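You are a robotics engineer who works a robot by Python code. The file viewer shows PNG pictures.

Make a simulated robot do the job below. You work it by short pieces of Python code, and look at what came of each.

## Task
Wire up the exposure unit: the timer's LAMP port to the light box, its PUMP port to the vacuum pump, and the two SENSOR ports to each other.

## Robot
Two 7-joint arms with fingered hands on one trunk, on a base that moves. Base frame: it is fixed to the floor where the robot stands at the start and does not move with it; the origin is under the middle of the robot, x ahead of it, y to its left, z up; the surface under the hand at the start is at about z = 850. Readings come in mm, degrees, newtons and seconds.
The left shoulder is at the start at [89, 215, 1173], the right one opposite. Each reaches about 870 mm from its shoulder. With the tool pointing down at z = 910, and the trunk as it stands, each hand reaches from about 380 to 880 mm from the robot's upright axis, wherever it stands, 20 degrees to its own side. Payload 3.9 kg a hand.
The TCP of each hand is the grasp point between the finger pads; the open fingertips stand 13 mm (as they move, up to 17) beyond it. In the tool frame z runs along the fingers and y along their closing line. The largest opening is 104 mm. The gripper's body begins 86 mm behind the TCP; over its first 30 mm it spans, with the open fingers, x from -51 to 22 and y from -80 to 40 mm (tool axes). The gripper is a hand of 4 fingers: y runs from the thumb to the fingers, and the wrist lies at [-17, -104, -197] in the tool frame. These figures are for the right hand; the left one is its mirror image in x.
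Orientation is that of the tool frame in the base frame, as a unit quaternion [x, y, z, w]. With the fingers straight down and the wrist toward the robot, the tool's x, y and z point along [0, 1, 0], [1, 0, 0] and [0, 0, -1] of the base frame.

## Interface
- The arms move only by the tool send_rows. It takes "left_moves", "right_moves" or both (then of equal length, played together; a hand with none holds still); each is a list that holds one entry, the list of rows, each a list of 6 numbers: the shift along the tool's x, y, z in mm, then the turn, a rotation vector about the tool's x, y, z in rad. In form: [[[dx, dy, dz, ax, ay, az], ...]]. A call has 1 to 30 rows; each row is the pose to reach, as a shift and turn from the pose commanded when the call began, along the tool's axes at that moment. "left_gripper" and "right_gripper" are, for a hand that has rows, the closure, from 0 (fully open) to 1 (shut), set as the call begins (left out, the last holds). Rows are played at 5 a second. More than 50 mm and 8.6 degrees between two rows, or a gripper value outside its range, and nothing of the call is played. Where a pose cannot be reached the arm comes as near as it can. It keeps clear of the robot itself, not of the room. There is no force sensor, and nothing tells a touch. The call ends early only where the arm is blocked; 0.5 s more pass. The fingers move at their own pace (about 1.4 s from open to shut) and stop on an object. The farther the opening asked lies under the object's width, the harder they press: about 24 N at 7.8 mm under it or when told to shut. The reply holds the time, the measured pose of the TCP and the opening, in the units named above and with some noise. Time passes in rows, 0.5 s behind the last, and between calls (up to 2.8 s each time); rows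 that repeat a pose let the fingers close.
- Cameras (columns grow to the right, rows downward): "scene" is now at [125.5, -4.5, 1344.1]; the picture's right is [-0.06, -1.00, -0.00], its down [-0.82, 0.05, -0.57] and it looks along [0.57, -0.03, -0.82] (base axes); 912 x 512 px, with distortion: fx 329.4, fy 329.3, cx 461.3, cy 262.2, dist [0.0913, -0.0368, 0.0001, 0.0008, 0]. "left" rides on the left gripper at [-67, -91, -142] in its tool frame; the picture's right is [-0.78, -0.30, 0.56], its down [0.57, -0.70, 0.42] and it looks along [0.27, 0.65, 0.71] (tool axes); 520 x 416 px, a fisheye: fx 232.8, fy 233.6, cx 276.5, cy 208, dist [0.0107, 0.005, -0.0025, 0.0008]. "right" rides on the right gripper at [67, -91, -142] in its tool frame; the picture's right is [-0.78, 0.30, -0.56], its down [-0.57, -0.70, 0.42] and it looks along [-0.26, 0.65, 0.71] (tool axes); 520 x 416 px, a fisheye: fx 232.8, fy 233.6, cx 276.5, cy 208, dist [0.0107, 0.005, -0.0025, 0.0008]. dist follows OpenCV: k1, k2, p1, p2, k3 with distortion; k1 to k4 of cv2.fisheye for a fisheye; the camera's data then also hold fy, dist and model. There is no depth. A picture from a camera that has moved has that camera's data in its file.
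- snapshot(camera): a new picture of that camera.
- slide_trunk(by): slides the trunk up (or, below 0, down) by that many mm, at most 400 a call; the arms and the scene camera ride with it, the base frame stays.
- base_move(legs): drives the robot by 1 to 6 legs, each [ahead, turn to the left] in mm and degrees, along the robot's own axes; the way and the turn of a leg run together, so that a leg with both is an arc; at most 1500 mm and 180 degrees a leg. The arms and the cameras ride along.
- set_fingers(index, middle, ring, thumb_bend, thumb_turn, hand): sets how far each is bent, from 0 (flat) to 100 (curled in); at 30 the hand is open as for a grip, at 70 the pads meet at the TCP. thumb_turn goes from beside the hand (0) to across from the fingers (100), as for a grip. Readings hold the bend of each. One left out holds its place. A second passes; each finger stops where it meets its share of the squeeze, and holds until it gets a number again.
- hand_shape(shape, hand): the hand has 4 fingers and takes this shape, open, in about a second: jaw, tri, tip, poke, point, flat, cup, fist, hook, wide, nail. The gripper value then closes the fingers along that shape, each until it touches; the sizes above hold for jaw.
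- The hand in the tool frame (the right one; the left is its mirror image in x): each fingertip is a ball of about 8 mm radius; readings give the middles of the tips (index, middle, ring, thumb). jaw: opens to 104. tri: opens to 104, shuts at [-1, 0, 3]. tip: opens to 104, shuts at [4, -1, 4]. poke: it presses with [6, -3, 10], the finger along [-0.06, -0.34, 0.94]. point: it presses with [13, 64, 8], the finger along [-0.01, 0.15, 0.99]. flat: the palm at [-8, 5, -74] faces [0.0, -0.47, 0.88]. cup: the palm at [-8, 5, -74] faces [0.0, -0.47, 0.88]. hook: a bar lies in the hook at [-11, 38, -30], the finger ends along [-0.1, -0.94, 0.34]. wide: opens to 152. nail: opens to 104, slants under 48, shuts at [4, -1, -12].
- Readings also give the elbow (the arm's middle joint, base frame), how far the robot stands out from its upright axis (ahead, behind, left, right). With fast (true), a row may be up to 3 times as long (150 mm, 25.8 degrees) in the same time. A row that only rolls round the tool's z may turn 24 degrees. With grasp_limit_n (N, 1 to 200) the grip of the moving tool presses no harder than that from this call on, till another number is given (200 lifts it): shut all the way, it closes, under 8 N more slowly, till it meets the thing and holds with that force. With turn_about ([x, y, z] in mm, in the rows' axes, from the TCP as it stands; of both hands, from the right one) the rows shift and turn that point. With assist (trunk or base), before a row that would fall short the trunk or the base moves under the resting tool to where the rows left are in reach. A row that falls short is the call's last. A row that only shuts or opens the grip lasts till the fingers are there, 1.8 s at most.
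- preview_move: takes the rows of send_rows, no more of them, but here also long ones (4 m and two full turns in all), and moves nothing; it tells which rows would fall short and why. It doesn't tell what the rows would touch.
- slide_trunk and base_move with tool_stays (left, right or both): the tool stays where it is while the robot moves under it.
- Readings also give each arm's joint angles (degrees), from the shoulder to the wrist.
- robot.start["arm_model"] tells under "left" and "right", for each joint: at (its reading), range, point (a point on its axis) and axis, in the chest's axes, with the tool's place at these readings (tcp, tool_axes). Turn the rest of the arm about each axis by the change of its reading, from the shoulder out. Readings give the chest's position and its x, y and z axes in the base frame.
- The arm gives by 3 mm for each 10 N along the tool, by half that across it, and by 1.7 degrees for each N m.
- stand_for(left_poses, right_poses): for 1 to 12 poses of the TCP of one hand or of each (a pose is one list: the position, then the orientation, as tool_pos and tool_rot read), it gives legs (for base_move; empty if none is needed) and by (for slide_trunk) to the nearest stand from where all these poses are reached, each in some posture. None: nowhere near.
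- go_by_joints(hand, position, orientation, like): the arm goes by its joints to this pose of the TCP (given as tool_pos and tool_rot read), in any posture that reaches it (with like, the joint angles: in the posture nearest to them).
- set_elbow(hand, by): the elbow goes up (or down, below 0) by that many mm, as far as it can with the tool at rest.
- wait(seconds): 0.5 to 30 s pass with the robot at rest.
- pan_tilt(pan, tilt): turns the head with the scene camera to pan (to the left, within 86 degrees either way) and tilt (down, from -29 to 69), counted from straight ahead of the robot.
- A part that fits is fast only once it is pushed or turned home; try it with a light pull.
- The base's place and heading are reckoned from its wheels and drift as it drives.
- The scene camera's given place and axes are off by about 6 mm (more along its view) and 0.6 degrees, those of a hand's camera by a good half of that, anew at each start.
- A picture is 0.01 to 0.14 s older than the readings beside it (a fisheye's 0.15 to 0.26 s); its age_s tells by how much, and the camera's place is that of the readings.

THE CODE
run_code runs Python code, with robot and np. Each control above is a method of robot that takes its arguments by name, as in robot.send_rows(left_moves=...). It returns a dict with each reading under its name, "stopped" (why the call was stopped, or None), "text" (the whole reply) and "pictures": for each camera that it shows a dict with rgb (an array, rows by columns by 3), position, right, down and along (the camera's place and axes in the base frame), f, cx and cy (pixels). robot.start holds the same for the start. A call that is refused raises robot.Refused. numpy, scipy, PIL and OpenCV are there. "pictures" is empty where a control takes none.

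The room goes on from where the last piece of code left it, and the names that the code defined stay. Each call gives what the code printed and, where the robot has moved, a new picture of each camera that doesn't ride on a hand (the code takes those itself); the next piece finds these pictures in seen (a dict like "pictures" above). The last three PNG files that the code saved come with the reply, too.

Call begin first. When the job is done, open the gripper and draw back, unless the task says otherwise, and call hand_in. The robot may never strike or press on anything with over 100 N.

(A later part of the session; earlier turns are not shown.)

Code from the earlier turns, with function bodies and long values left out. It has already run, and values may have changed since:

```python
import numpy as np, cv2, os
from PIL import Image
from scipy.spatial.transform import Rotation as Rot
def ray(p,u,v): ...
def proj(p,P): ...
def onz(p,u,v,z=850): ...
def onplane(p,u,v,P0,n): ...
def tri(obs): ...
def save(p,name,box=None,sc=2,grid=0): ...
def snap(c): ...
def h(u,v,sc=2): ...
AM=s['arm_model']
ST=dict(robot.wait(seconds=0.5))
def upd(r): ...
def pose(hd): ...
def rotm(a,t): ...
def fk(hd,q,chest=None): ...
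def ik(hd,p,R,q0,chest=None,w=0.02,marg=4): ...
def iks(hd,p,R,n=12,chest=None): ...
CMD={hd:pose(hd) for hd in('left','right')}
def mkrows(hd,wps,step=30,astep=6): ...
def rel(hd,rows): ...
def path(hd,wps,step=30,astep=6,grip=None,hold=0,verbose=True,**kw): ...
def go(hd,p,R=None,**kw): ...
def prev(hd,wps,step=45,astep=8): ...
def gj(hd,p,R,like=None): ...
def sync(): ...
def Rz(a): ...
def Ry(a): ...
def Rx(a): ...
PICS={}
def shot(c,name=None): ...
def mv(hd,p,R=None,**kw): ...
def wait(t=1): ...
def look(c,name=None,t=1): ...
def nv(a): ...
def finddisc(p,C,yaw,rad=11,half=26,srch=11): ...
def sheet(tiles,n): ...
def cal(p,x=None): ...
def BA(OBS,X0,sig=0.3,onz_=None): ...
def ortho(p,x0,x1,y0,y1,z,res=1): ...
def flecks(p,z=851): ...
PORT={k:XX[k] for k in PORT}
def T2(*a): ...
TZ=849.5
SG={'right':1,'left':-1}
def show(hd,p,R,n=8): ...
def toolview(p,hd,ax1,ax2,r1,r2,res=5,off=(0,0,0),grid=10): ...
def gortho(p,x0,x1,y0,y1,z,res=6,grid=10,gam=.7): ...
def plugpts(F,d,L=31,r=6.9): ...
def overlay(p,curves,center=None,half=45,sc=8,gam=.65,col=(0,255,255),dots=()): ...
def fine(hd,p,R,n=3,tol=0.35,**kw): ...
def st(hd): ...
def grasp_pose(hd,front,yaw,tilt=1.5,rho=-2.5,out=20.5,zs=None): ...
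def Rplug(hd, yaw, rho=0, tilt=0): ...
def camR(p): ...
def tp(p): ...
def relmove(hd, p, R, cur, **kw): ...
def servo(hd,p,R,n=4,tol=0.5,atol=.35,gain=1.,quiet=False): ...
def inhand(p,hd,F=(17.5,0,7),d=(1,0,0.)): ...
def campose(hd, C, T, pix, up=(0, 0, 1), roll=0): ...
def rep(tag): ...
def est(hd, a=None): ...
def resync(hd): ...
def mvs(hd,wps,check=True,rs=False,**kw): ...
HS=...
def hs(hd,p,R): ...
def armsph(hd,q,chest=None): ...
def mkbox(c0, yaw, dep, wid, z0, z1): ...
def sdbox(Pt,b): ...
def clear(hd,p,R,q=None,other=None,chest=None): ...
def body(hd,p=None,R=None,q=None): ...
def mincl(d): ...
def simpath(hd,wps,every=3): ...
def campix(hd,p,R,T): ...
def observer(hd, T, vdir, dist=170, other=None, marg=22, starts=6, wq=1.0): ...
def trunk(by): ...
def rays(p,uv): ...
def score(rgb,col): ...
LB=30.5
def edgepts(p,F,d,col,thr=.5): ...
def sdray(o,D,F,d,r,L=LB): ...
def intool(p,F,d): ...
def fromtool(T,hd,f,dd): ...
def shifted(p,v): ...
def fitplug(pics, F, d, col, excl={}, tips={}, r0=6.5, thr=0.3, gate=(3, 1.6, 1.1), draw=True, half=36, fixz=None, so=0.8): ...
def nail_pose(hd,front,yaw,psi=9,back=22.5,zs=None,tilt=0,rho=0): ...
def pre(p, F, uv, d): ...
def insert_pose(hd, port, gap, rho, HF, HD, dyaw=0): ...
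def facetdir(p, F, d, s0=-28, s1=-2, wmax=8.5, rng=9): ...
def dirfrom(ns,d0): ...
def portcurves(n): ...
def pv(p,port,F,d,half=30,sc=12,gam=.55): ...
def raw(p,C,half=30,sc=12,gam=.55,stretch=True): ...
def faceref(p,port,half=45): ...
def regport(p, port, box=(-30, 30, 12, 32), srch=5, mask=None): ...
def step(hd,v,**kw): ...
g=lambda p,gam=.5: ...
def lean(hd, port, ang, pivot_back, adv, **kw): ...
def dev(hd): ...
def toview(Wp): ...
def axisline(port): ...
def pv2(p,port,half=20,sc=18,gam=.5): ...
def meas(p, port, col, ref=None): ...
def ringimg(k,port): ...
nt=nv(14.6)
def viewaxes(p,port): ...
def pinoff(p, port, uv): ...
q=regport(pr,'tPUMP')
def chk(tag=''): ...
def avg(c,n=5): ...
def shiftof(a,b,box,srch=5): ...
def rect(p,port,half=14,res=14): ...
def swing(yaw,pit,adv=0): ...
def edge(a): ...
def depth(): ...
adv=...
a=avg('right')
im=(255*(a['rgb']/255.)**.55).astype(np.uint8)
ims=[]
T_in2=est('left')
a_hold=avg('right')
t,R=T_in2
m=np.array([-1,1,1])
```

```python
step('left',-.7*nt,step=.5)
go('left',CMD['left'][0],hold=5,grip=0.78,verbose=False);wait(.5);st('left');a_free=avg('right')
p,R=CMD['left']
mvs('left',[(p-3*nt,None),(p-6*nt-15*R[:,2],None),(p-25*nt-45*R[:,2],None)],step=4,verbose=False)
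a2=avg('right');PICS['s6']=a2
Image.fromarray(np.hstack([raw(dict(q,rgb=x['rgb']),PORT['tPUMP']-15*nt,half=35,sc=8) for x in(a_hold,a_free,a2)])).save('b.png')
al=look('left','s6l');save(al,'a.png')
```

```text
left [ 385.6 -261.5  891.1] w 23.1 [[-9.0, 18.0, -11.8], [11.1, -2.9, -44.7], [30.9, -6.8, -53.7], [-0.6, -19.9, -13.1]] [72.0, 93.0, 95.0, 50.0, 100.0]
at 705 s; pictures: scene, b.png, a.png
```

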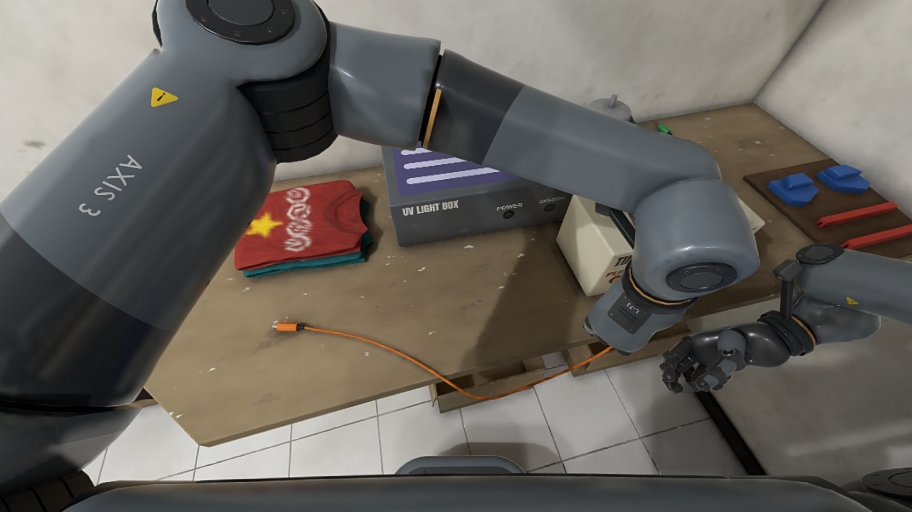

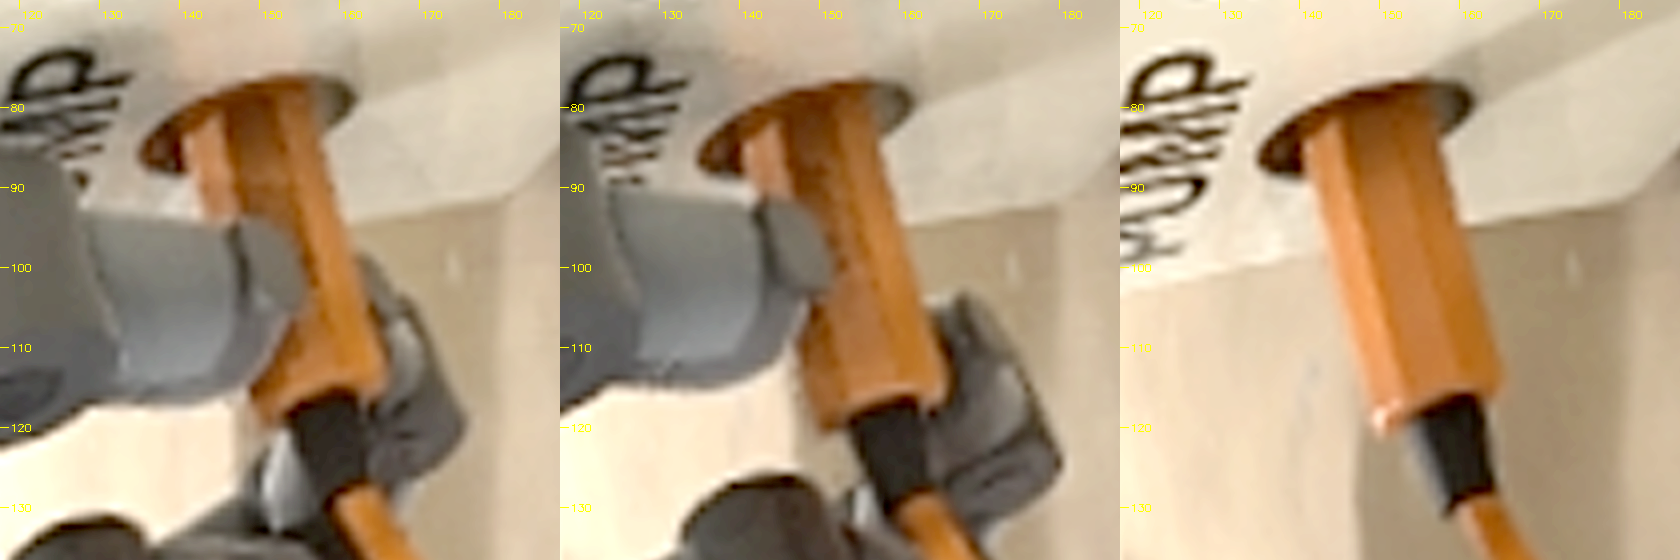

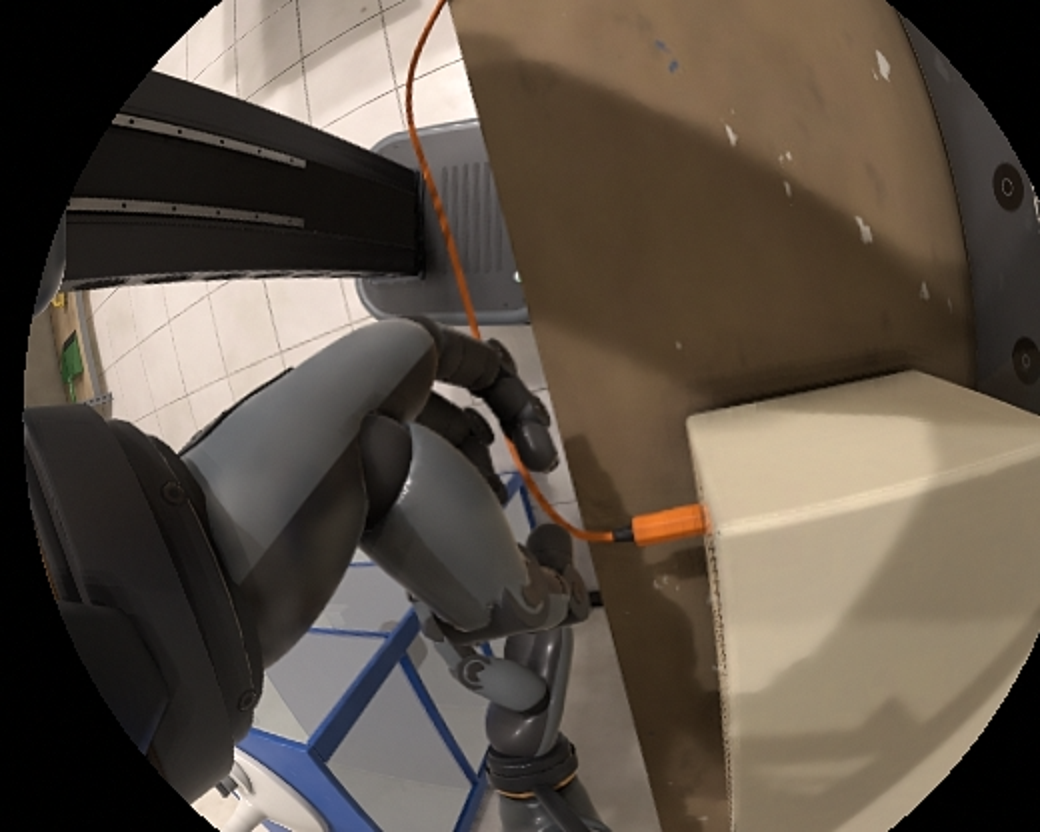

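```python
p,R=CMD['left']
RL=Rplug('left',-60,20)
wps=[(p+[-10,20,60],None),(np.array([400,-60,1040.]),Rplug('left',-10,35)),(np.array([430,150,1040.]),RL)]
w=simpath('left',wps)
print(PICS['v1']['cam'],PICS['v1']['tool'],PICS['v1']['position'])
save(PICS['v1'],'a.png')
if w[2]>10: mvs('left',wps)
```

```text
[ 340. -235.  943.] 0.0 [109.  13. -88.  91. -78.  64.  46.] el [ 359.  138. 1250.] ('timer', 8, 39)
[ 343. -199.  991.] 0.0 [112.  23. -86.  98. -72.  68.  37.] el [ 357.  180. 1281.] ('timer', 9, 48)
[ 371. -129. 1015.] 0.0 [112.  37. -88. 103. -67.  74.   6.] el [ 350.  250. 1298.] ('timer', 9, 87)
[ 400.  -60. 1040.] 0.0 [114.  49. -92. 105. -63.  81. -26.] el [ 328.  303. 1315.] ('light', 6, 131)
[ 411.   19. 1040.] 0.0 [114.  61. -93. 111. -70.  84. -50.] el [ 298.  359. 1315.] ('light', 4, 104)
[ 422.   98. 1040.] 0.0 [111.  74. -92. 117. -78.  85. -75.] el [ 259.  413. 1302.] ('light', 6, 85)
[ 430.  150. 1040.] 0.0 [106.  84. -89. 120. -84.  85. -94.] el [ 226.  446. 1287.] ('light', 6, 92)
worst ('timer', 8, 39)
right {'left': (array([ 430.3,  150.3, 1101.4]), array([[-0.3,  0.9,  0. ],
       [ 0.9,  0.3,  0. ],
       [ 0. ,  0. , -1. ]])), 'right': (array([ 681.9, -470.6, 1062.6]), array([[ 0.1,  1. ,  0. ],
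       [ 1. , -0.1, -0. ],
       [-0. ,  0. , -1. ]]))} [ 597.3 -396.4 1203.2]
left at [ 433.4  155.6 1041.2] err [3.4 5.6 1.2] 0.4 w 23.1 q [ 94.5  83.9 -76.3 119.8 -86.7  88.8 -94. ] el [229.5, 455.0, 1263.4]
at 710 s; pictures: scene, a.png
```

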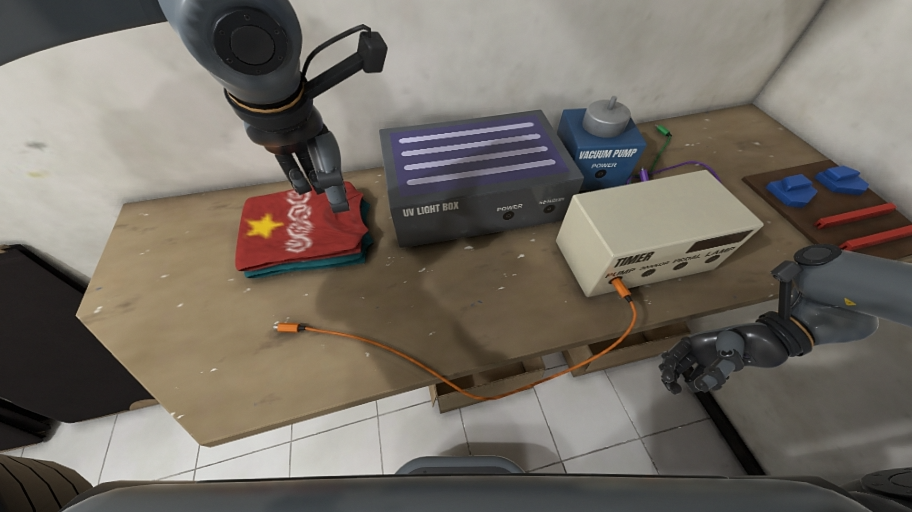

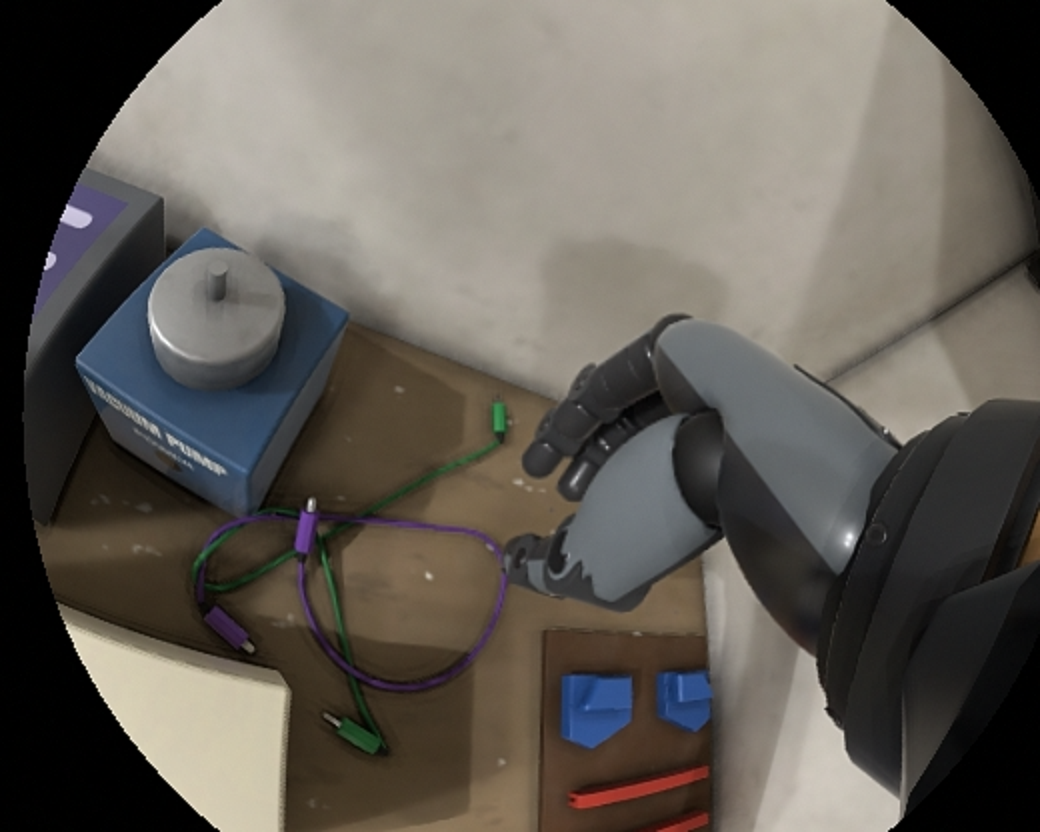

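```python
p,R=CMD['right'];Rv=PICS['v1']['tool']['right'][1]
wps=[(p+[-10,-30,60],None),(np.array([380,-450,1060.]),Rplug('right',70,0)),(np.array([560,-480,1060.]),Rv),(np.array([690,-480,1000.]),Rv)]
w=simpath('right',wps)
if w[2]>10:
    mvs('right',wps);wait(1);a=avg('right');PICS['v2']=a;save(a,'a.png')
    Image.fromarray(gortho(a,520,900,-600,-260,TZ+3,res=3.5,grid=20)).save('b.png')
print(dev('left'))
```

```text
[ 259. -334.  877.] 0.0 [-19.  94. -12. 104. 148. -86.  24.] el [  67. -513. 1162.] ('table', 3, 30)
[ 263. -362.  929.] 0.0 [-37.  79.  25. 109. 135. -99.  38.] el [   3. -505. 1121.] ('table', 3, 54)
[ 295. -386.  965.] 0.0 [-40.  74.  43. 119. 119. -97.  42.] el [ -16. -500. 1115.] ('timer', 3, 69)
[ 327. -410. 1001.] 0.0 [-39.  72.  53. 128. 104. -95.  44.] el [ -23. -497. 1110.] ('timer', 4, 65)
[ 359. -434. 1036.] 0.0 [-37.  69.  57. 137.  85. -92.  43.] el [ -26. -494. 1098.] ('timer', 6, 81)
[ 406. -454. 1060.] 0.0 [-32.  70.  51. 137.  69. -86.  40.] el [  -6. -499. 1093.] ('fan', 15, 81)
[ 483. -467. 1060.] 0.0 [-21.  83.  36. 122.  73. -76.  35.] el [  50. -512. 1134.] ('fan', 15, 58)
[ 560. -480. 1060.] 0.0 [  6.  98.   4. 106.  84. -62.  26.] el [ 106. -508. 1197.] ('shelf', 0, 59)
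[ 638. -480. 1024.] 0.0 [ 50.  90. -45.  93.  81. -57.  25.] el [ 180. -494. 1190.] ('timer', 9, 78)
[ 690. -480. 1000.] 0.0 [ 58.  78. -51.  78.  78. -57.  21.] el [ 232. -472. 1167.] ('timer', 8, 92)
worst ('table', 3, 30)
right hand would fall short: row 23 (row 23: joint 1, 2 at its end (1 is at the shoulder); short by 10.0 mm and 0.0 degrees; another posture of the arm reaches the last pose; with assist the robot looks for a place from which the rows are in reach)
right fingertips at the last pose, as now bent (base frame): [[712.0, -472.0, 995.0], [711.0, -492.0, 995.0], [681.0, -508.0, 1053.0], [669.0, -477.0, 996.0]]
Traceback (most recent call last):
  File "code116", line 5, in <module>
    mvs('right',wps);wait(1);a=avg('right');PICS['v2']=a;save(a,'a.png')
    ~~~^^^^^^^^^^^^^
  File "code45", line 13, in mvs
    if not t.startswith('every row is in reach'): print(t);raise RuntimeError('preview')
                                                           ^^^^^^^^^^^^^^^^^^^^^^^^^^^^^
RuntimeError: preview
at 710 s; pictures: scene
```

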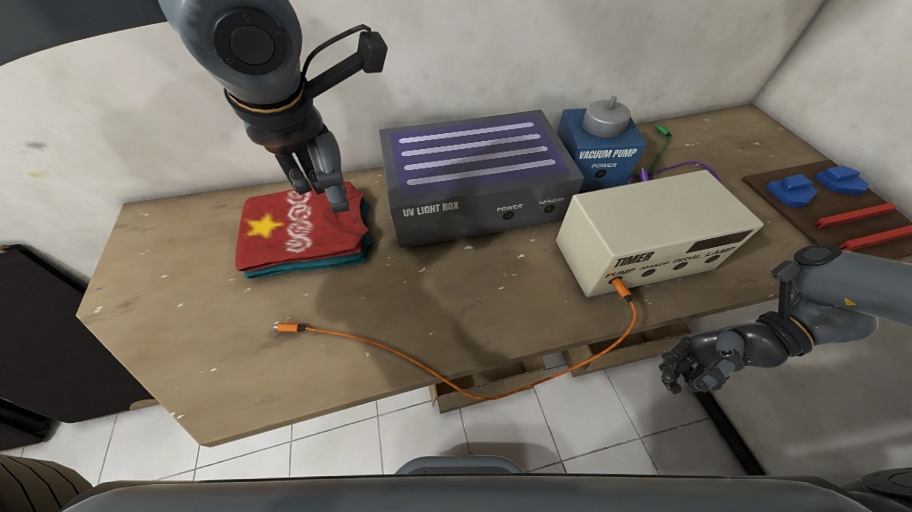

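```python
print(AM['right']['range']);print(AM['left']['range'])
p,R=CMD['right']
mvs('right',[(p+[-10,-30,60],None),(np.array([330,-420,1040.]),Rot.from_matrix([R,Rplug('right',70,0)]).mean().as_matrix())])
P1=np.array([560,-480,1080.]);show('right',P1,Rv)
print(dev('left'))
```

```text
[[-66.0, 170.0], [-23.0, 147.0], [-147.0, 147.0], [2.0, 144.0], [-164.0, 164.0], [-115.0, 115.0], [-172.0, 172.0]]
[[-66.0, 170.0], [-23.0, 147.0], [-147.0, 147.0], [2.0, 144.0], [-164.0, 164.0], [-115.0, 115.0], [-172.0, 172.0]]
right at [ 328.4 -419.  1039.2] err [-1.6  1.  -0.8] 0.49 w 24.8 q [ 44.5 137.  -54.2 119.1 146.3 -72.   20.4] el [9.0, -445.2, 1327.8]
    [  8. 106.  -1. 105.  92. -58.  26.] el [ 103. -501. 1236.]
    [-11. 134. -13.  86. -32.  37. 164.] el [ 119. -438. 1342.]
    [ 94.   0.  96. 107. 125.  96. 101.] el [ 375. -160. 1172.]
    [146.  32. 142. 107.  79.  42.  89.] el [ 253. -235. 1421.]
    [109.   5. 103.  87. -70. -83. -66.] el [ 364. -157. 1252.]
(array([2.8, 4.9, 0.7]), array([-0.1, -0.4, -0.1]))
at 713 s; pictures: scene
```

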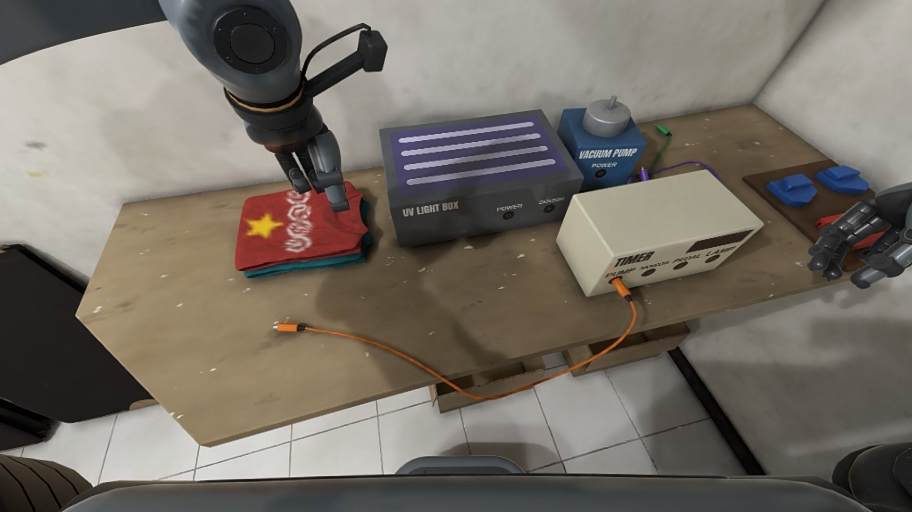

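```python
resync('left')
gj('right',np.array([600,-470,1070.]),Rv,like=[45,90,-40,100,82,-60,25])
mvs('right',[(np.array([680,-480,1000.]),Rv)]);wait(1);a=avg('right');PICS['v2']=a;save(a,'a.png')
Image.fromarray(gortho(a,520,900,-600,-260,TZ+3,res=3.5,grid=20)).save('b.png')
```

```text
right at [ 599.8 -469.7 1069.8] q [ 45.   98.2 -36.3 100.7  86.1 -60.9  26.6] el [144.4, -498.7, 1217.0]
right at [ 679.1 -481.8  998.8] err [-0.9 -1.8 -1.2] 0.24 w 24.8 q [ 51.   78.1 -42.3  80.9  74.9 -60.   20.5] el [224.9, -476.4, 1150.2]
at 719 s; pictures: scene, a.png, b.png
```

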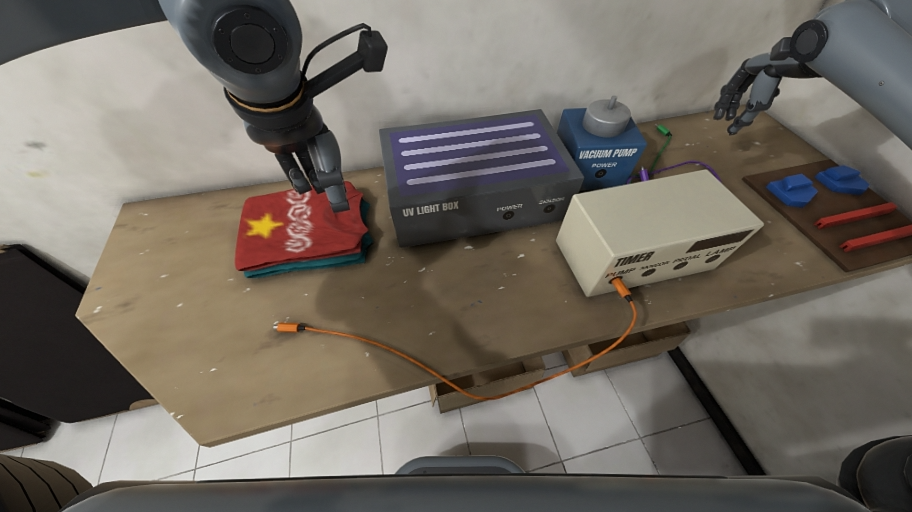

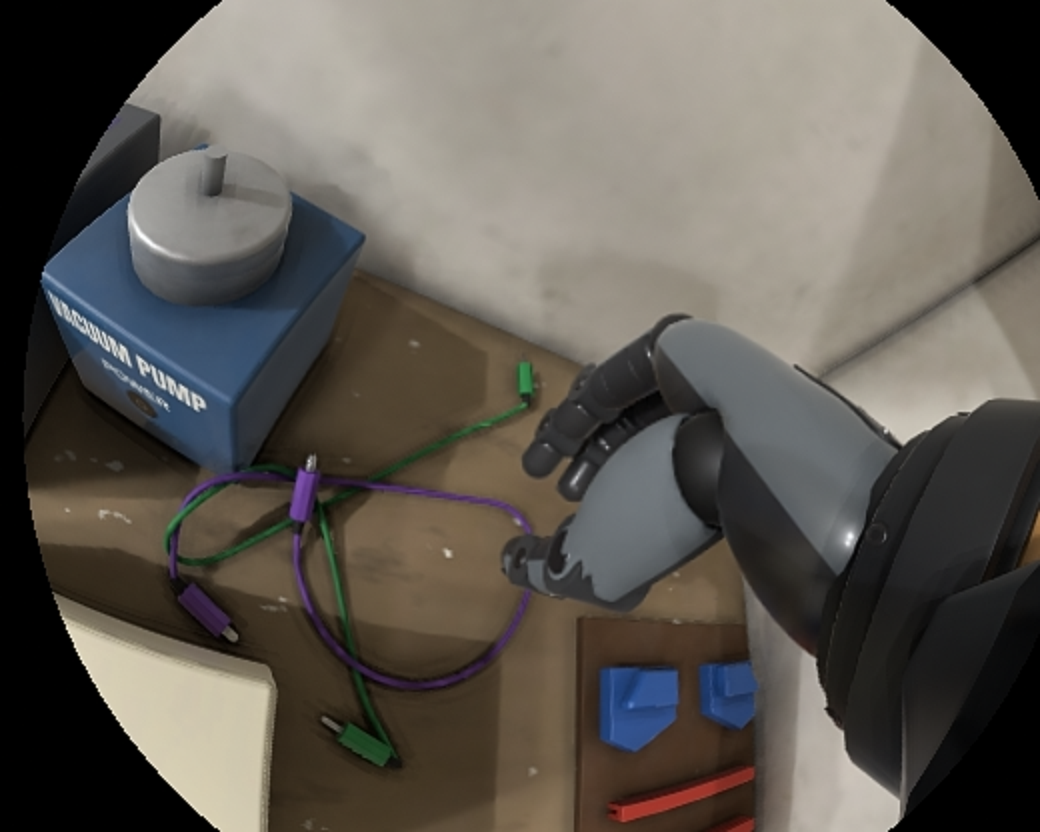

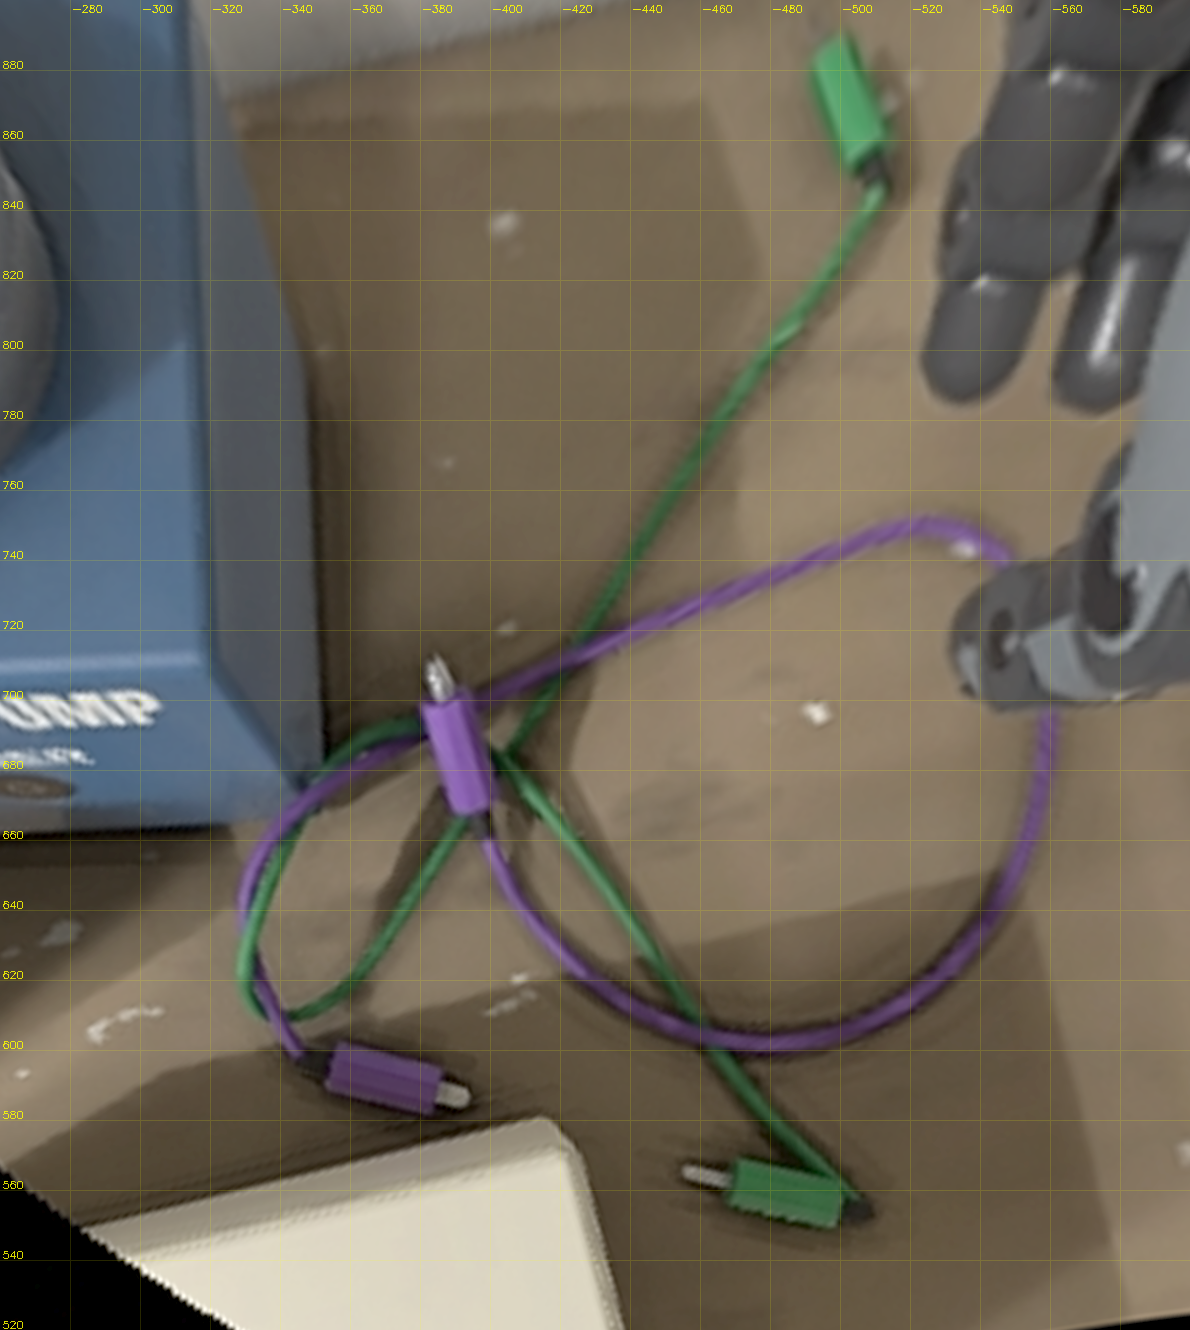

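```python
print(HS,LB)
F,d,im,O=fitplug([PICS['v2']],[563,-469,TZ+6.2],nv(80),'g',fixz=TZ+6.2)
Image.fromarray(im).save('a.png');G2=(F,d)
def npose(hd,front,yaw,psi=14,back=22.5,zs=None,tilt=9,rho=0,tipz=-8.):
    # nail pinch, leaned back by tilt about the horizontal line across the plug
    zs=TZ if zs is None else zs
    R=rotm(nv(yaw+90),-np.radians(tilt))@Rplug(hd,yaw-SG[hd]*psi,rho,0)
    c=np.array([front[0],front[1],zs+6.])-nv(yaw)*back
    return c-R@np.array([SG[hd]*4.3,-0.7,tipz]),R
for yw in(80,120,150,180):
    p,R=npose('right',[520,-530],yw);print(yw,p,mincl({k:v for k,v in clear('right',p,R).items() if k!='table'}));show('right',p,R,4)
```

```text
[[ -17. -104. -197.   62.]
 [ -17.  -64. -143.   44.]
 [ -13.  -25. -105.   37.]
 [ -13.   20.  -80.   37.]
 [ -12.   38.  -40.   26.]
 [ -30.   25.  -25.   20.]
 [   4.   24.  -12.   17.]
 [   8.  -36.  -65.   20.]
 [   0.  -36.  -25.   17.]
 [   0.  -20.   -6.   14.]
 [   0.   15.    0.   14.]
 [  67.  -91. -142.   27.]
 [  30.  -78. -145.   18.]] 30.5
F [ 562.82 -468.72  855.7 ] yaw 78.3 up 0.1 r [8.51] shift []
80 [ 515.2 -555.1  846.9] ('timer', 11, 15)
    [  6. 104. -38. 103.  72. -24.  55.] el [  99. -508. 1205.]
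    [  -8.   89.   -9.   79.  -86.   37. -167.] el [  82. -514. 1139.]
    [ 77.   6. 119. 100. 145.  78. 103.] el [ 367. -212. 1080.]
120 [ 532.5 -552.3  846.9] ('board', 5, 26)
    [ 15.  86. -24.  79. 113. -51. -29.] el [ 131. -508. 1129.]
    [ 38.  92. -73.  64. -25.  45. 116.] el [ 152. -505. 1165.]
    [ 79.  23. 125.  79. 127.  91.  73.] el [ 367. -291. 1117.]
150 [ 541.9 -543.1  846.9] ('board', 2, 41)
    [ 33.  72. -26.  57. 110. -79. -62.] el [ 201. -481. 1094.]
    [ 49.  77. -80.  38. -27.  73.  90.] el [ 218. -478. 1126.]
    [ 77.  33. 127.  57. 111.  98.  58.] el [ 350. -341. 1122.]
180 [ 545.5 -530.4  846.9] ('board', 8, 47)
    [  58.   54.  -28.   21.   92. -102.  -98.] el [ 303. -408. 1109.]
    [ 68.  47. 136.  21.  96. 103.  51.] el [ 305. -406. 1107.]
at 719 s; pictures: a.png
```

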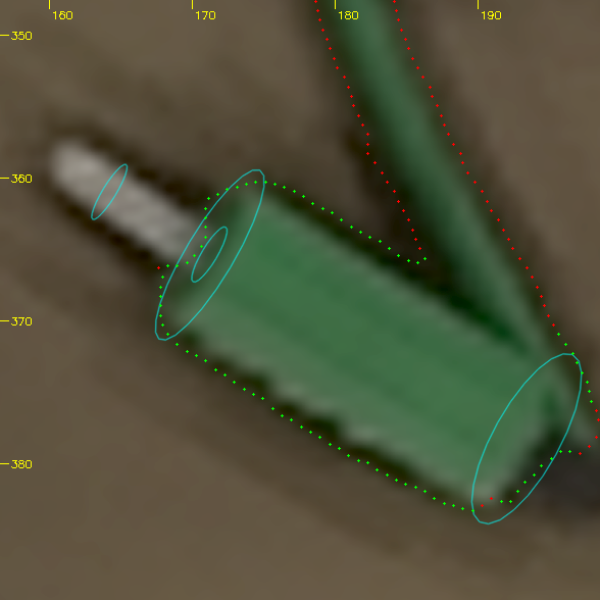

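```python
upd(robot.hand_shape(shape='poke',hand='right'));st('right');resync('right')
Rk=Rplug('right',85,0,4);PK=np.array([6,-3,10.])
def pk(x,y,hgt,R=None): R=Rk if R is None else R;return (np.array([x,y,TZ+hgt])-R@PK,R)
wps=[pk(600,-475,140),pk(581,-463,100),pk(581,-463,25)]
for p,R in wps+[pk(581,-463,2),pk(555,-476,2),pk(528,-500,2)]: print(mincl({k:v for k,v in clear('right',p,R).items() if k!='table'}))
mvs('right',wps);a=look('right','v3');resync('right');save(a,'a.png')
Image.fromarray(gortho(a,500,640,-540,-400,TZ+6,res=6,grid=10)).save('b.png');st('right')
```

```text
right [ 679.2 -481.8  999. ] w 0.0 [[8.3, 12.9, 7.1], [-11.5, -3.0, -40.8], [-29.8, -6.6, -48.1], [25.9, 24.3, -12.0]] [61.0, 90.0, 91.0, 0.0, 79.0]
('timer', 9, 56)
('timer', 8, 25)
('timer', 7, 16)
('timer', 11, 9)
('timer', 11, 9)
('timer', 11, 10)
right at [ 584.9 -469.1  884.7] err [1.5 0.8 0.6] 0.21 w 0.0 q [ 24.8  92.8 -40.8 102.6  72.8 -38.   34.8] el [137.4, -506.9, 1163.4]
right [ 585.2 -469.3  884.9] w 0.0 [[6.3, -15.2, -3.9], [-10.9, -2.6, -46.2], [-29.9, -6.4, -53.8], [17.5, 17.4, -42.7]] [76.0, 93.0, 95.0, 100.0, 83.0]
at 725 s; pictures: scene, a.png, b.png
```

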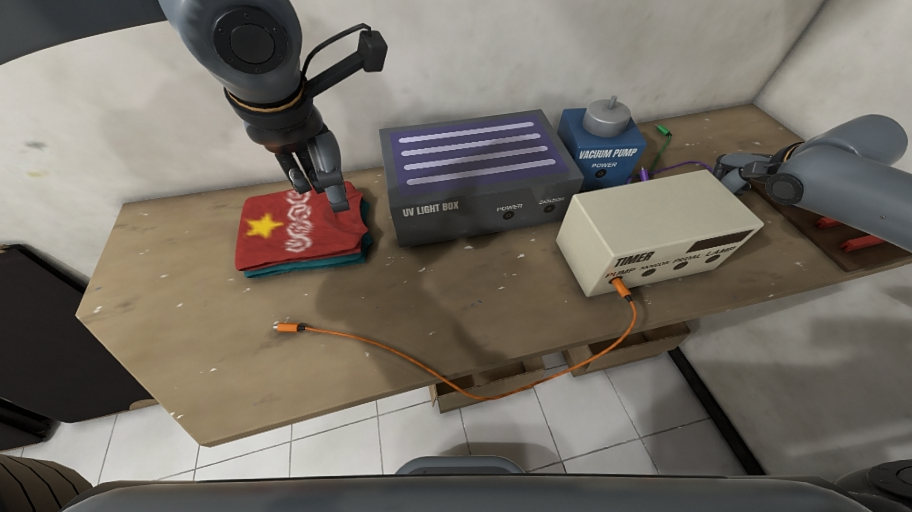

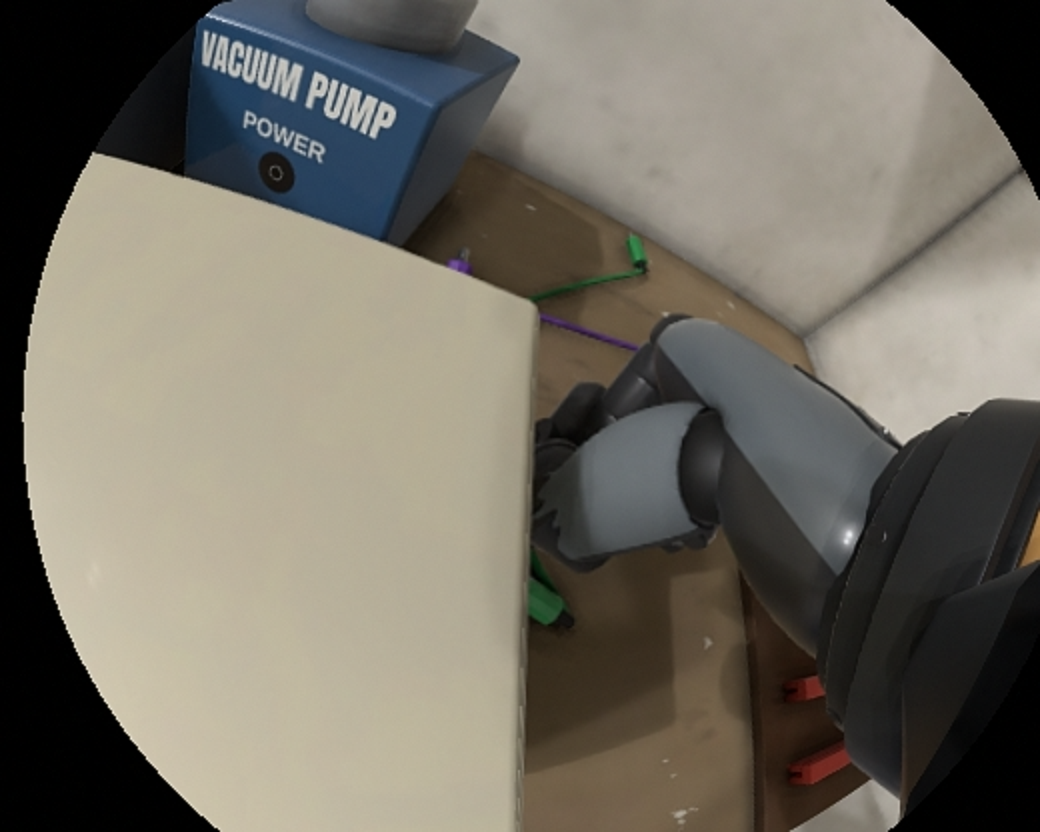

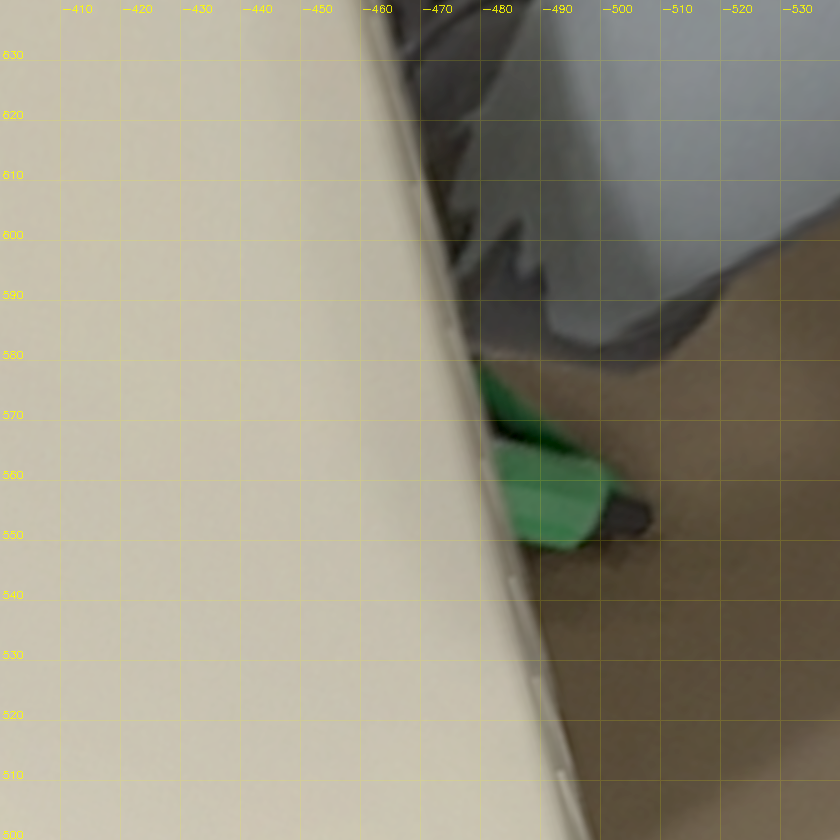

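```python
go('right',CMD['right'][0],hold=5,grip=0.0,verbose=False);wait(.6);st('right')
tip=np.mean([np.array(upd(robot.wait(seconds=.5))['right_fingertips'][0]) for i in range(3)],0);print(tip)
def pk(x,y,hgt,R=None,tipc=None):
    R=Rk if R is None else R;tipc=tip if tipc is None else tipc
    return (np.array([x,y,TZ+hgt+8])-R@tipc,R)
print(pk(581,-463,2)[0])
```

```text
right [ 585.2 -469.3  884.9] w 0.0 [[6.3, -15.2, -3.9], [-10.9, -2.6, -46.2], [-29.9, -6.4, -53.8], [17.5, 17.4, -42.7]] [76.0, 93.0, 95.0, 100.0, 83.0]
[  6.3 -15.2  -3.9]
[ 595.6 -470.3  855.2]
at 729 s; pictures: scene
```

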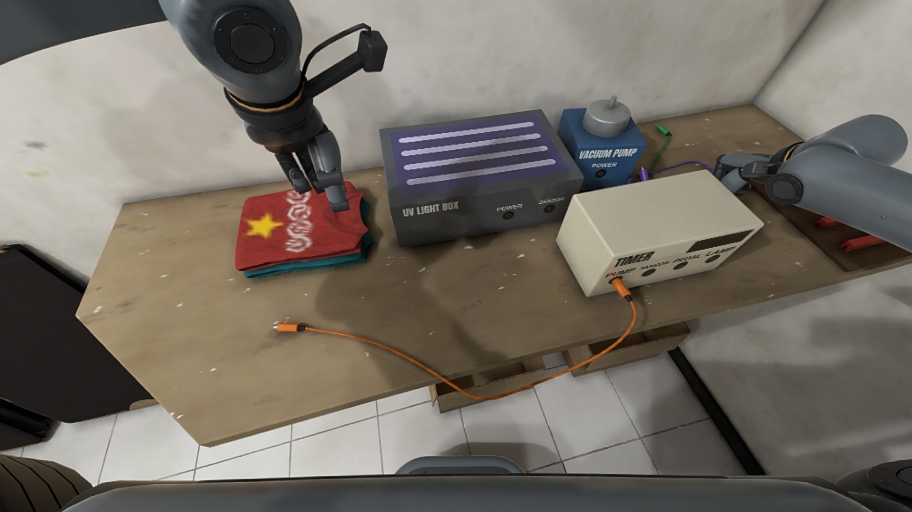

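```python
r=upd(robot.hand_shape(shape='poke',hand='right'));print(r['text'][:900]);wait(1);st('right')
a=shot('right');save(a,'a.png')
```

```text
clock: 729.5
left_tool_pos: [433.6, 155.3, 1041.1]
left_tool_rot: [0.494, 0.852, -0.149, -0.084]
left_gripper_width: 23.1
left_shape: nail
left_bend: [72.0, 93.0, 95.0, 50.0, 100.0]
left_fingertips: [[-9.0, 18.0, -11.8], [11.1, -2.9, -44.7], [30.9, -6.8, -53.7], [-0.6, -19.9, -13.1]]
left_joint angles: [94.6, 83.9, -76.2, 119.7, -86.6, 88.9, -94.0]
left_elbow: [233.4, 455.2, 1264.4]
right_tool_pos: [585.2, -469.3, 884.9]
right_tool_rot: [0.737, 0.675, 0.024, -0.023]
right_gripper_width: 0.0
right_shape: poke
right_bend: [76.0, 93.0, 95.0, 100.0, 83.0]
right_fingertips: [[6.3, -15.2, -3.9], [-10.9, -2.6, -46.2], [-29.9, -6.4, -53.8], [17.5, 17.4, -42.7]]
right_joint angles: [24.8, 92.8, -40.8, 102.7, 72.8, -38.0, 34.8]
right_elbow: [137.4, -506.9, 1163.4]
trunk travel left (down, up): [-604.0, 336.0]
robot x, y, heading: [-0.1, -5.3, -0.1]
stands out: [628.0, 235.0, 527.0, 571.0]
chest po
right [ 585.2 -469.3  884.9] w 0.0 [[6.3, -15.2, -3.9], [-10.9, -2.6, -46.2], [-29.9, -6.4, -53.8], [18.3, 16.2, -41.9]] [76.0, 93.0, 95.0, 100.0, 83.0]
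at 730 s; pictures: scene, a.png
```

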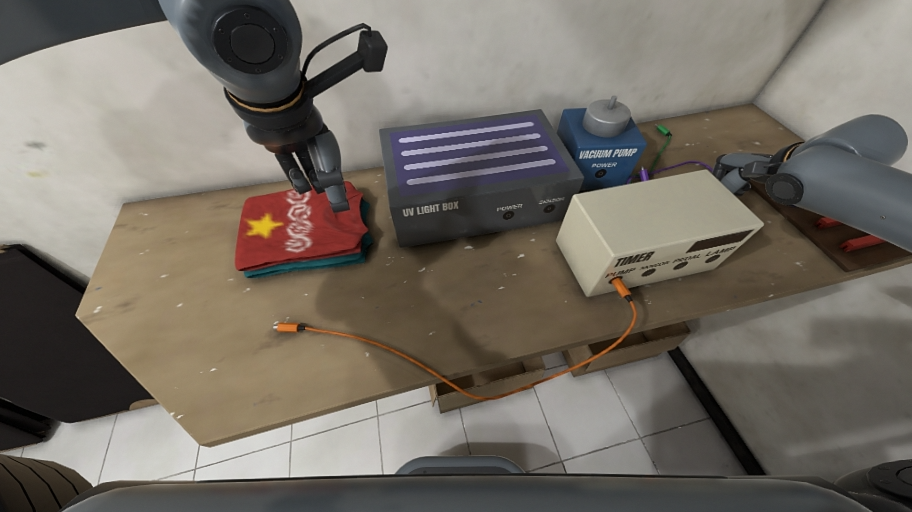

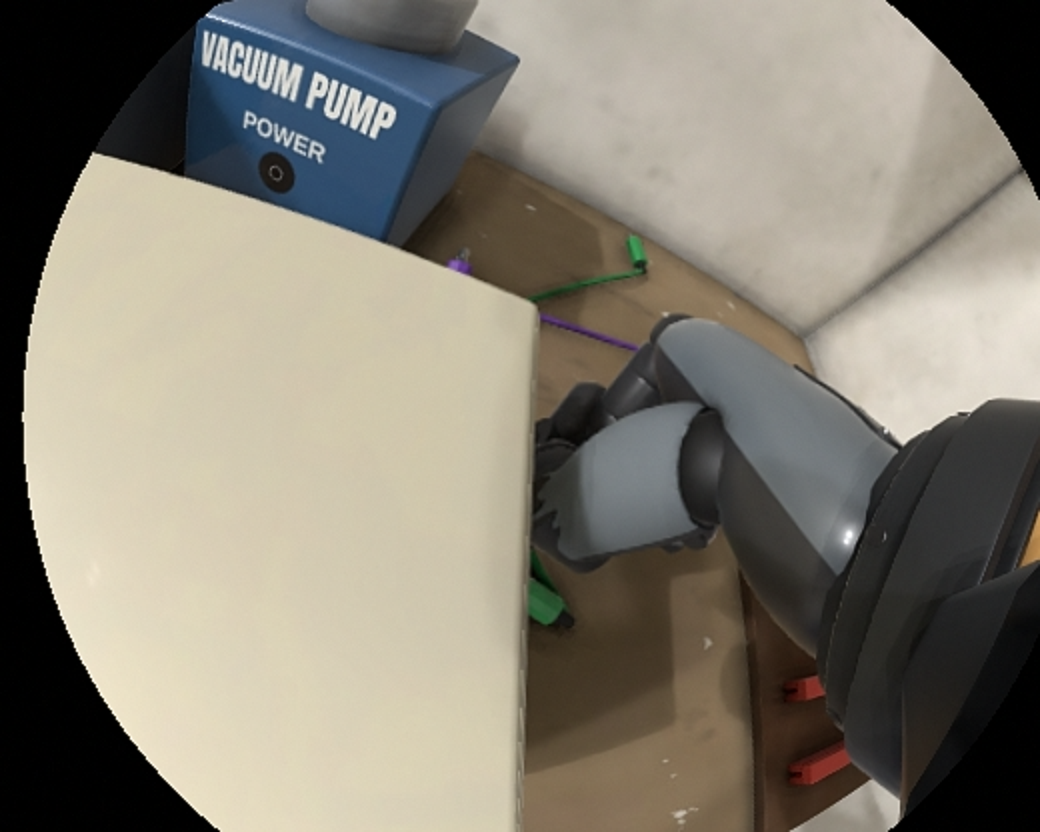

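```python
mvs('right',[(CMD['right'][0]+[0,-40,40],None)],verbose=False)
upd(robot.hand_shape(shape='tip',hand='right'));wait(1);st('right')
go('right',CMD['right'][0],hold=6,grip=0.6,verbose=False);wait(1);st('right')
tip=np.mean([np.array(upd(robot.wait(seconds=.5))['right_fingertips'][0]) for i in range(3)],0);print(tip)
Rk=Rplug('right',95,0,6)
wps=[pk(581,-463,40),pk(581,-463,20)]
for p,R in wps+[pk(581,-463,2),pk(555,-476,2),pk(528,-500,2)]: print(p,mincl({k:v for k,v in clear('right',p,R).items() if k!='table'}), (p+R@np.array(ST['right_fingertips'][3])))
```

```text
right [ 585.  -505.   927.4] w 95.5 [[11.8, 55.7, 4.5], [-10.9, -2.6, -46.2], [-29.9, -6.4, -53.8], [0.5, -60.0, 0.8]] [32.0, 93.0, 95.0, 35.0, 98.0]
right [ 585.  -505.   927.4] w 42.0 [[9.3, 28.4, 4.2], [-10.9, -2.6, -46.2], [-29.9, -6.4, -53.8], [0.0, -29.1, 3.6]] [55.0, 93.0, 95.0, 53.0, 100.0]
[ 9.3 28.4  4.2]
[ 553.6 -475.1  900.7] ('timer', 7, 21) [ 524.5 -477.3  897.1]
[ 553.6 -475.1  880.7] ('timer', 7, 21) [ 524.5 -477.3  877.1]
[ 553.6 -475.1  862.7] ('timer', 11, 12) [ 524.5 -477.3  859.1]
[ 527.6 -488.1  862.7] ('timer', 11, 18) [ 498.5 -490.3  859.1]
[ 500.6 -512.1  862.7] ('timer', 11, 40) [ 471.5 -514.3  859.1]
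at 739 s; pictures: scene
```

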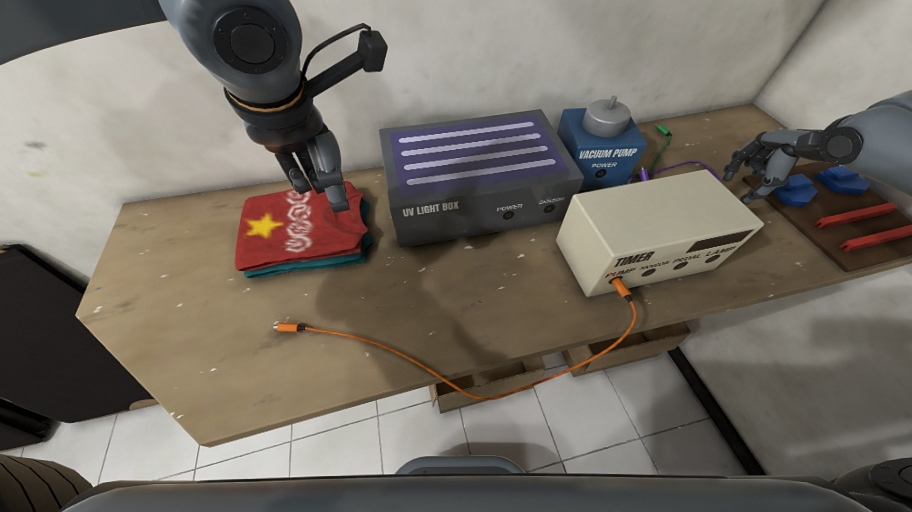

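```python
resync('right');mvs('right',wps);resync('right')
mvs('right',[pk(581,-463,2)],step=5);print(dev('right'));a=shot('right');save(a,'a.png')
mvs('right',[pk(570,-473,2),pk(555,-477,2),pk(541,-486,2),pk(529,-500,2)],step=4);print(dev('right'))
p,R=CMD['right'];mvs('right',[(p+[4,2,6],None),(p+[4,2,50],None),(p+[50,-30,70],None)],step=12)
a=look('right','v4');save(a,'b.png');Image.fromarray(gortho(a,440,740,-600,-330,TZ+6,res=4,grid=10)).save('c.png')
```

```text
right at [ 551.4 -476.4  878.4] err [-2.2 -1.3 -2.3] 0.47 w 42.0 q [ 19.3  98.9 -37.9 103.1  94.8 -31.6  10.8] el [120.8, -507.9, 1189.2]
right at [ 555.  -474.7  863.1] err [1.4 0.4 0.4] 0.39 w 42.3 q [ 19.5  96.4 -39.  102.2  91.2 -31.6  12.2] el [122.7, -511.2, 1177.1]
(array([ 1.4,  0.5, -0.7]), array([-0.2,  0.3, -0.1]))
right at [ 503.1 -513.4  862.8] err [ 1.5 -1.3  0.1] 0.39 w 42.3 q [ 11.1 108.2 -38.2 104.4 112.5 -23.6  -4.1] el [100.7, -502.0, 1228.1]
(array([ 1.5, -1.9, -0.8]), array([-0.2,  0.3, -0.1]))
right at [ 552.4 -541.   934.3] err [0.8 1.1 1.6] 0.42 w 42.5 q [ 20.7 101.  -32.   91.7 111.3 -41.9  -6.6] el [121.2, -510.2, 1203.1]
at 750 s; pictures: scene, a.png, b.png, c.png
```

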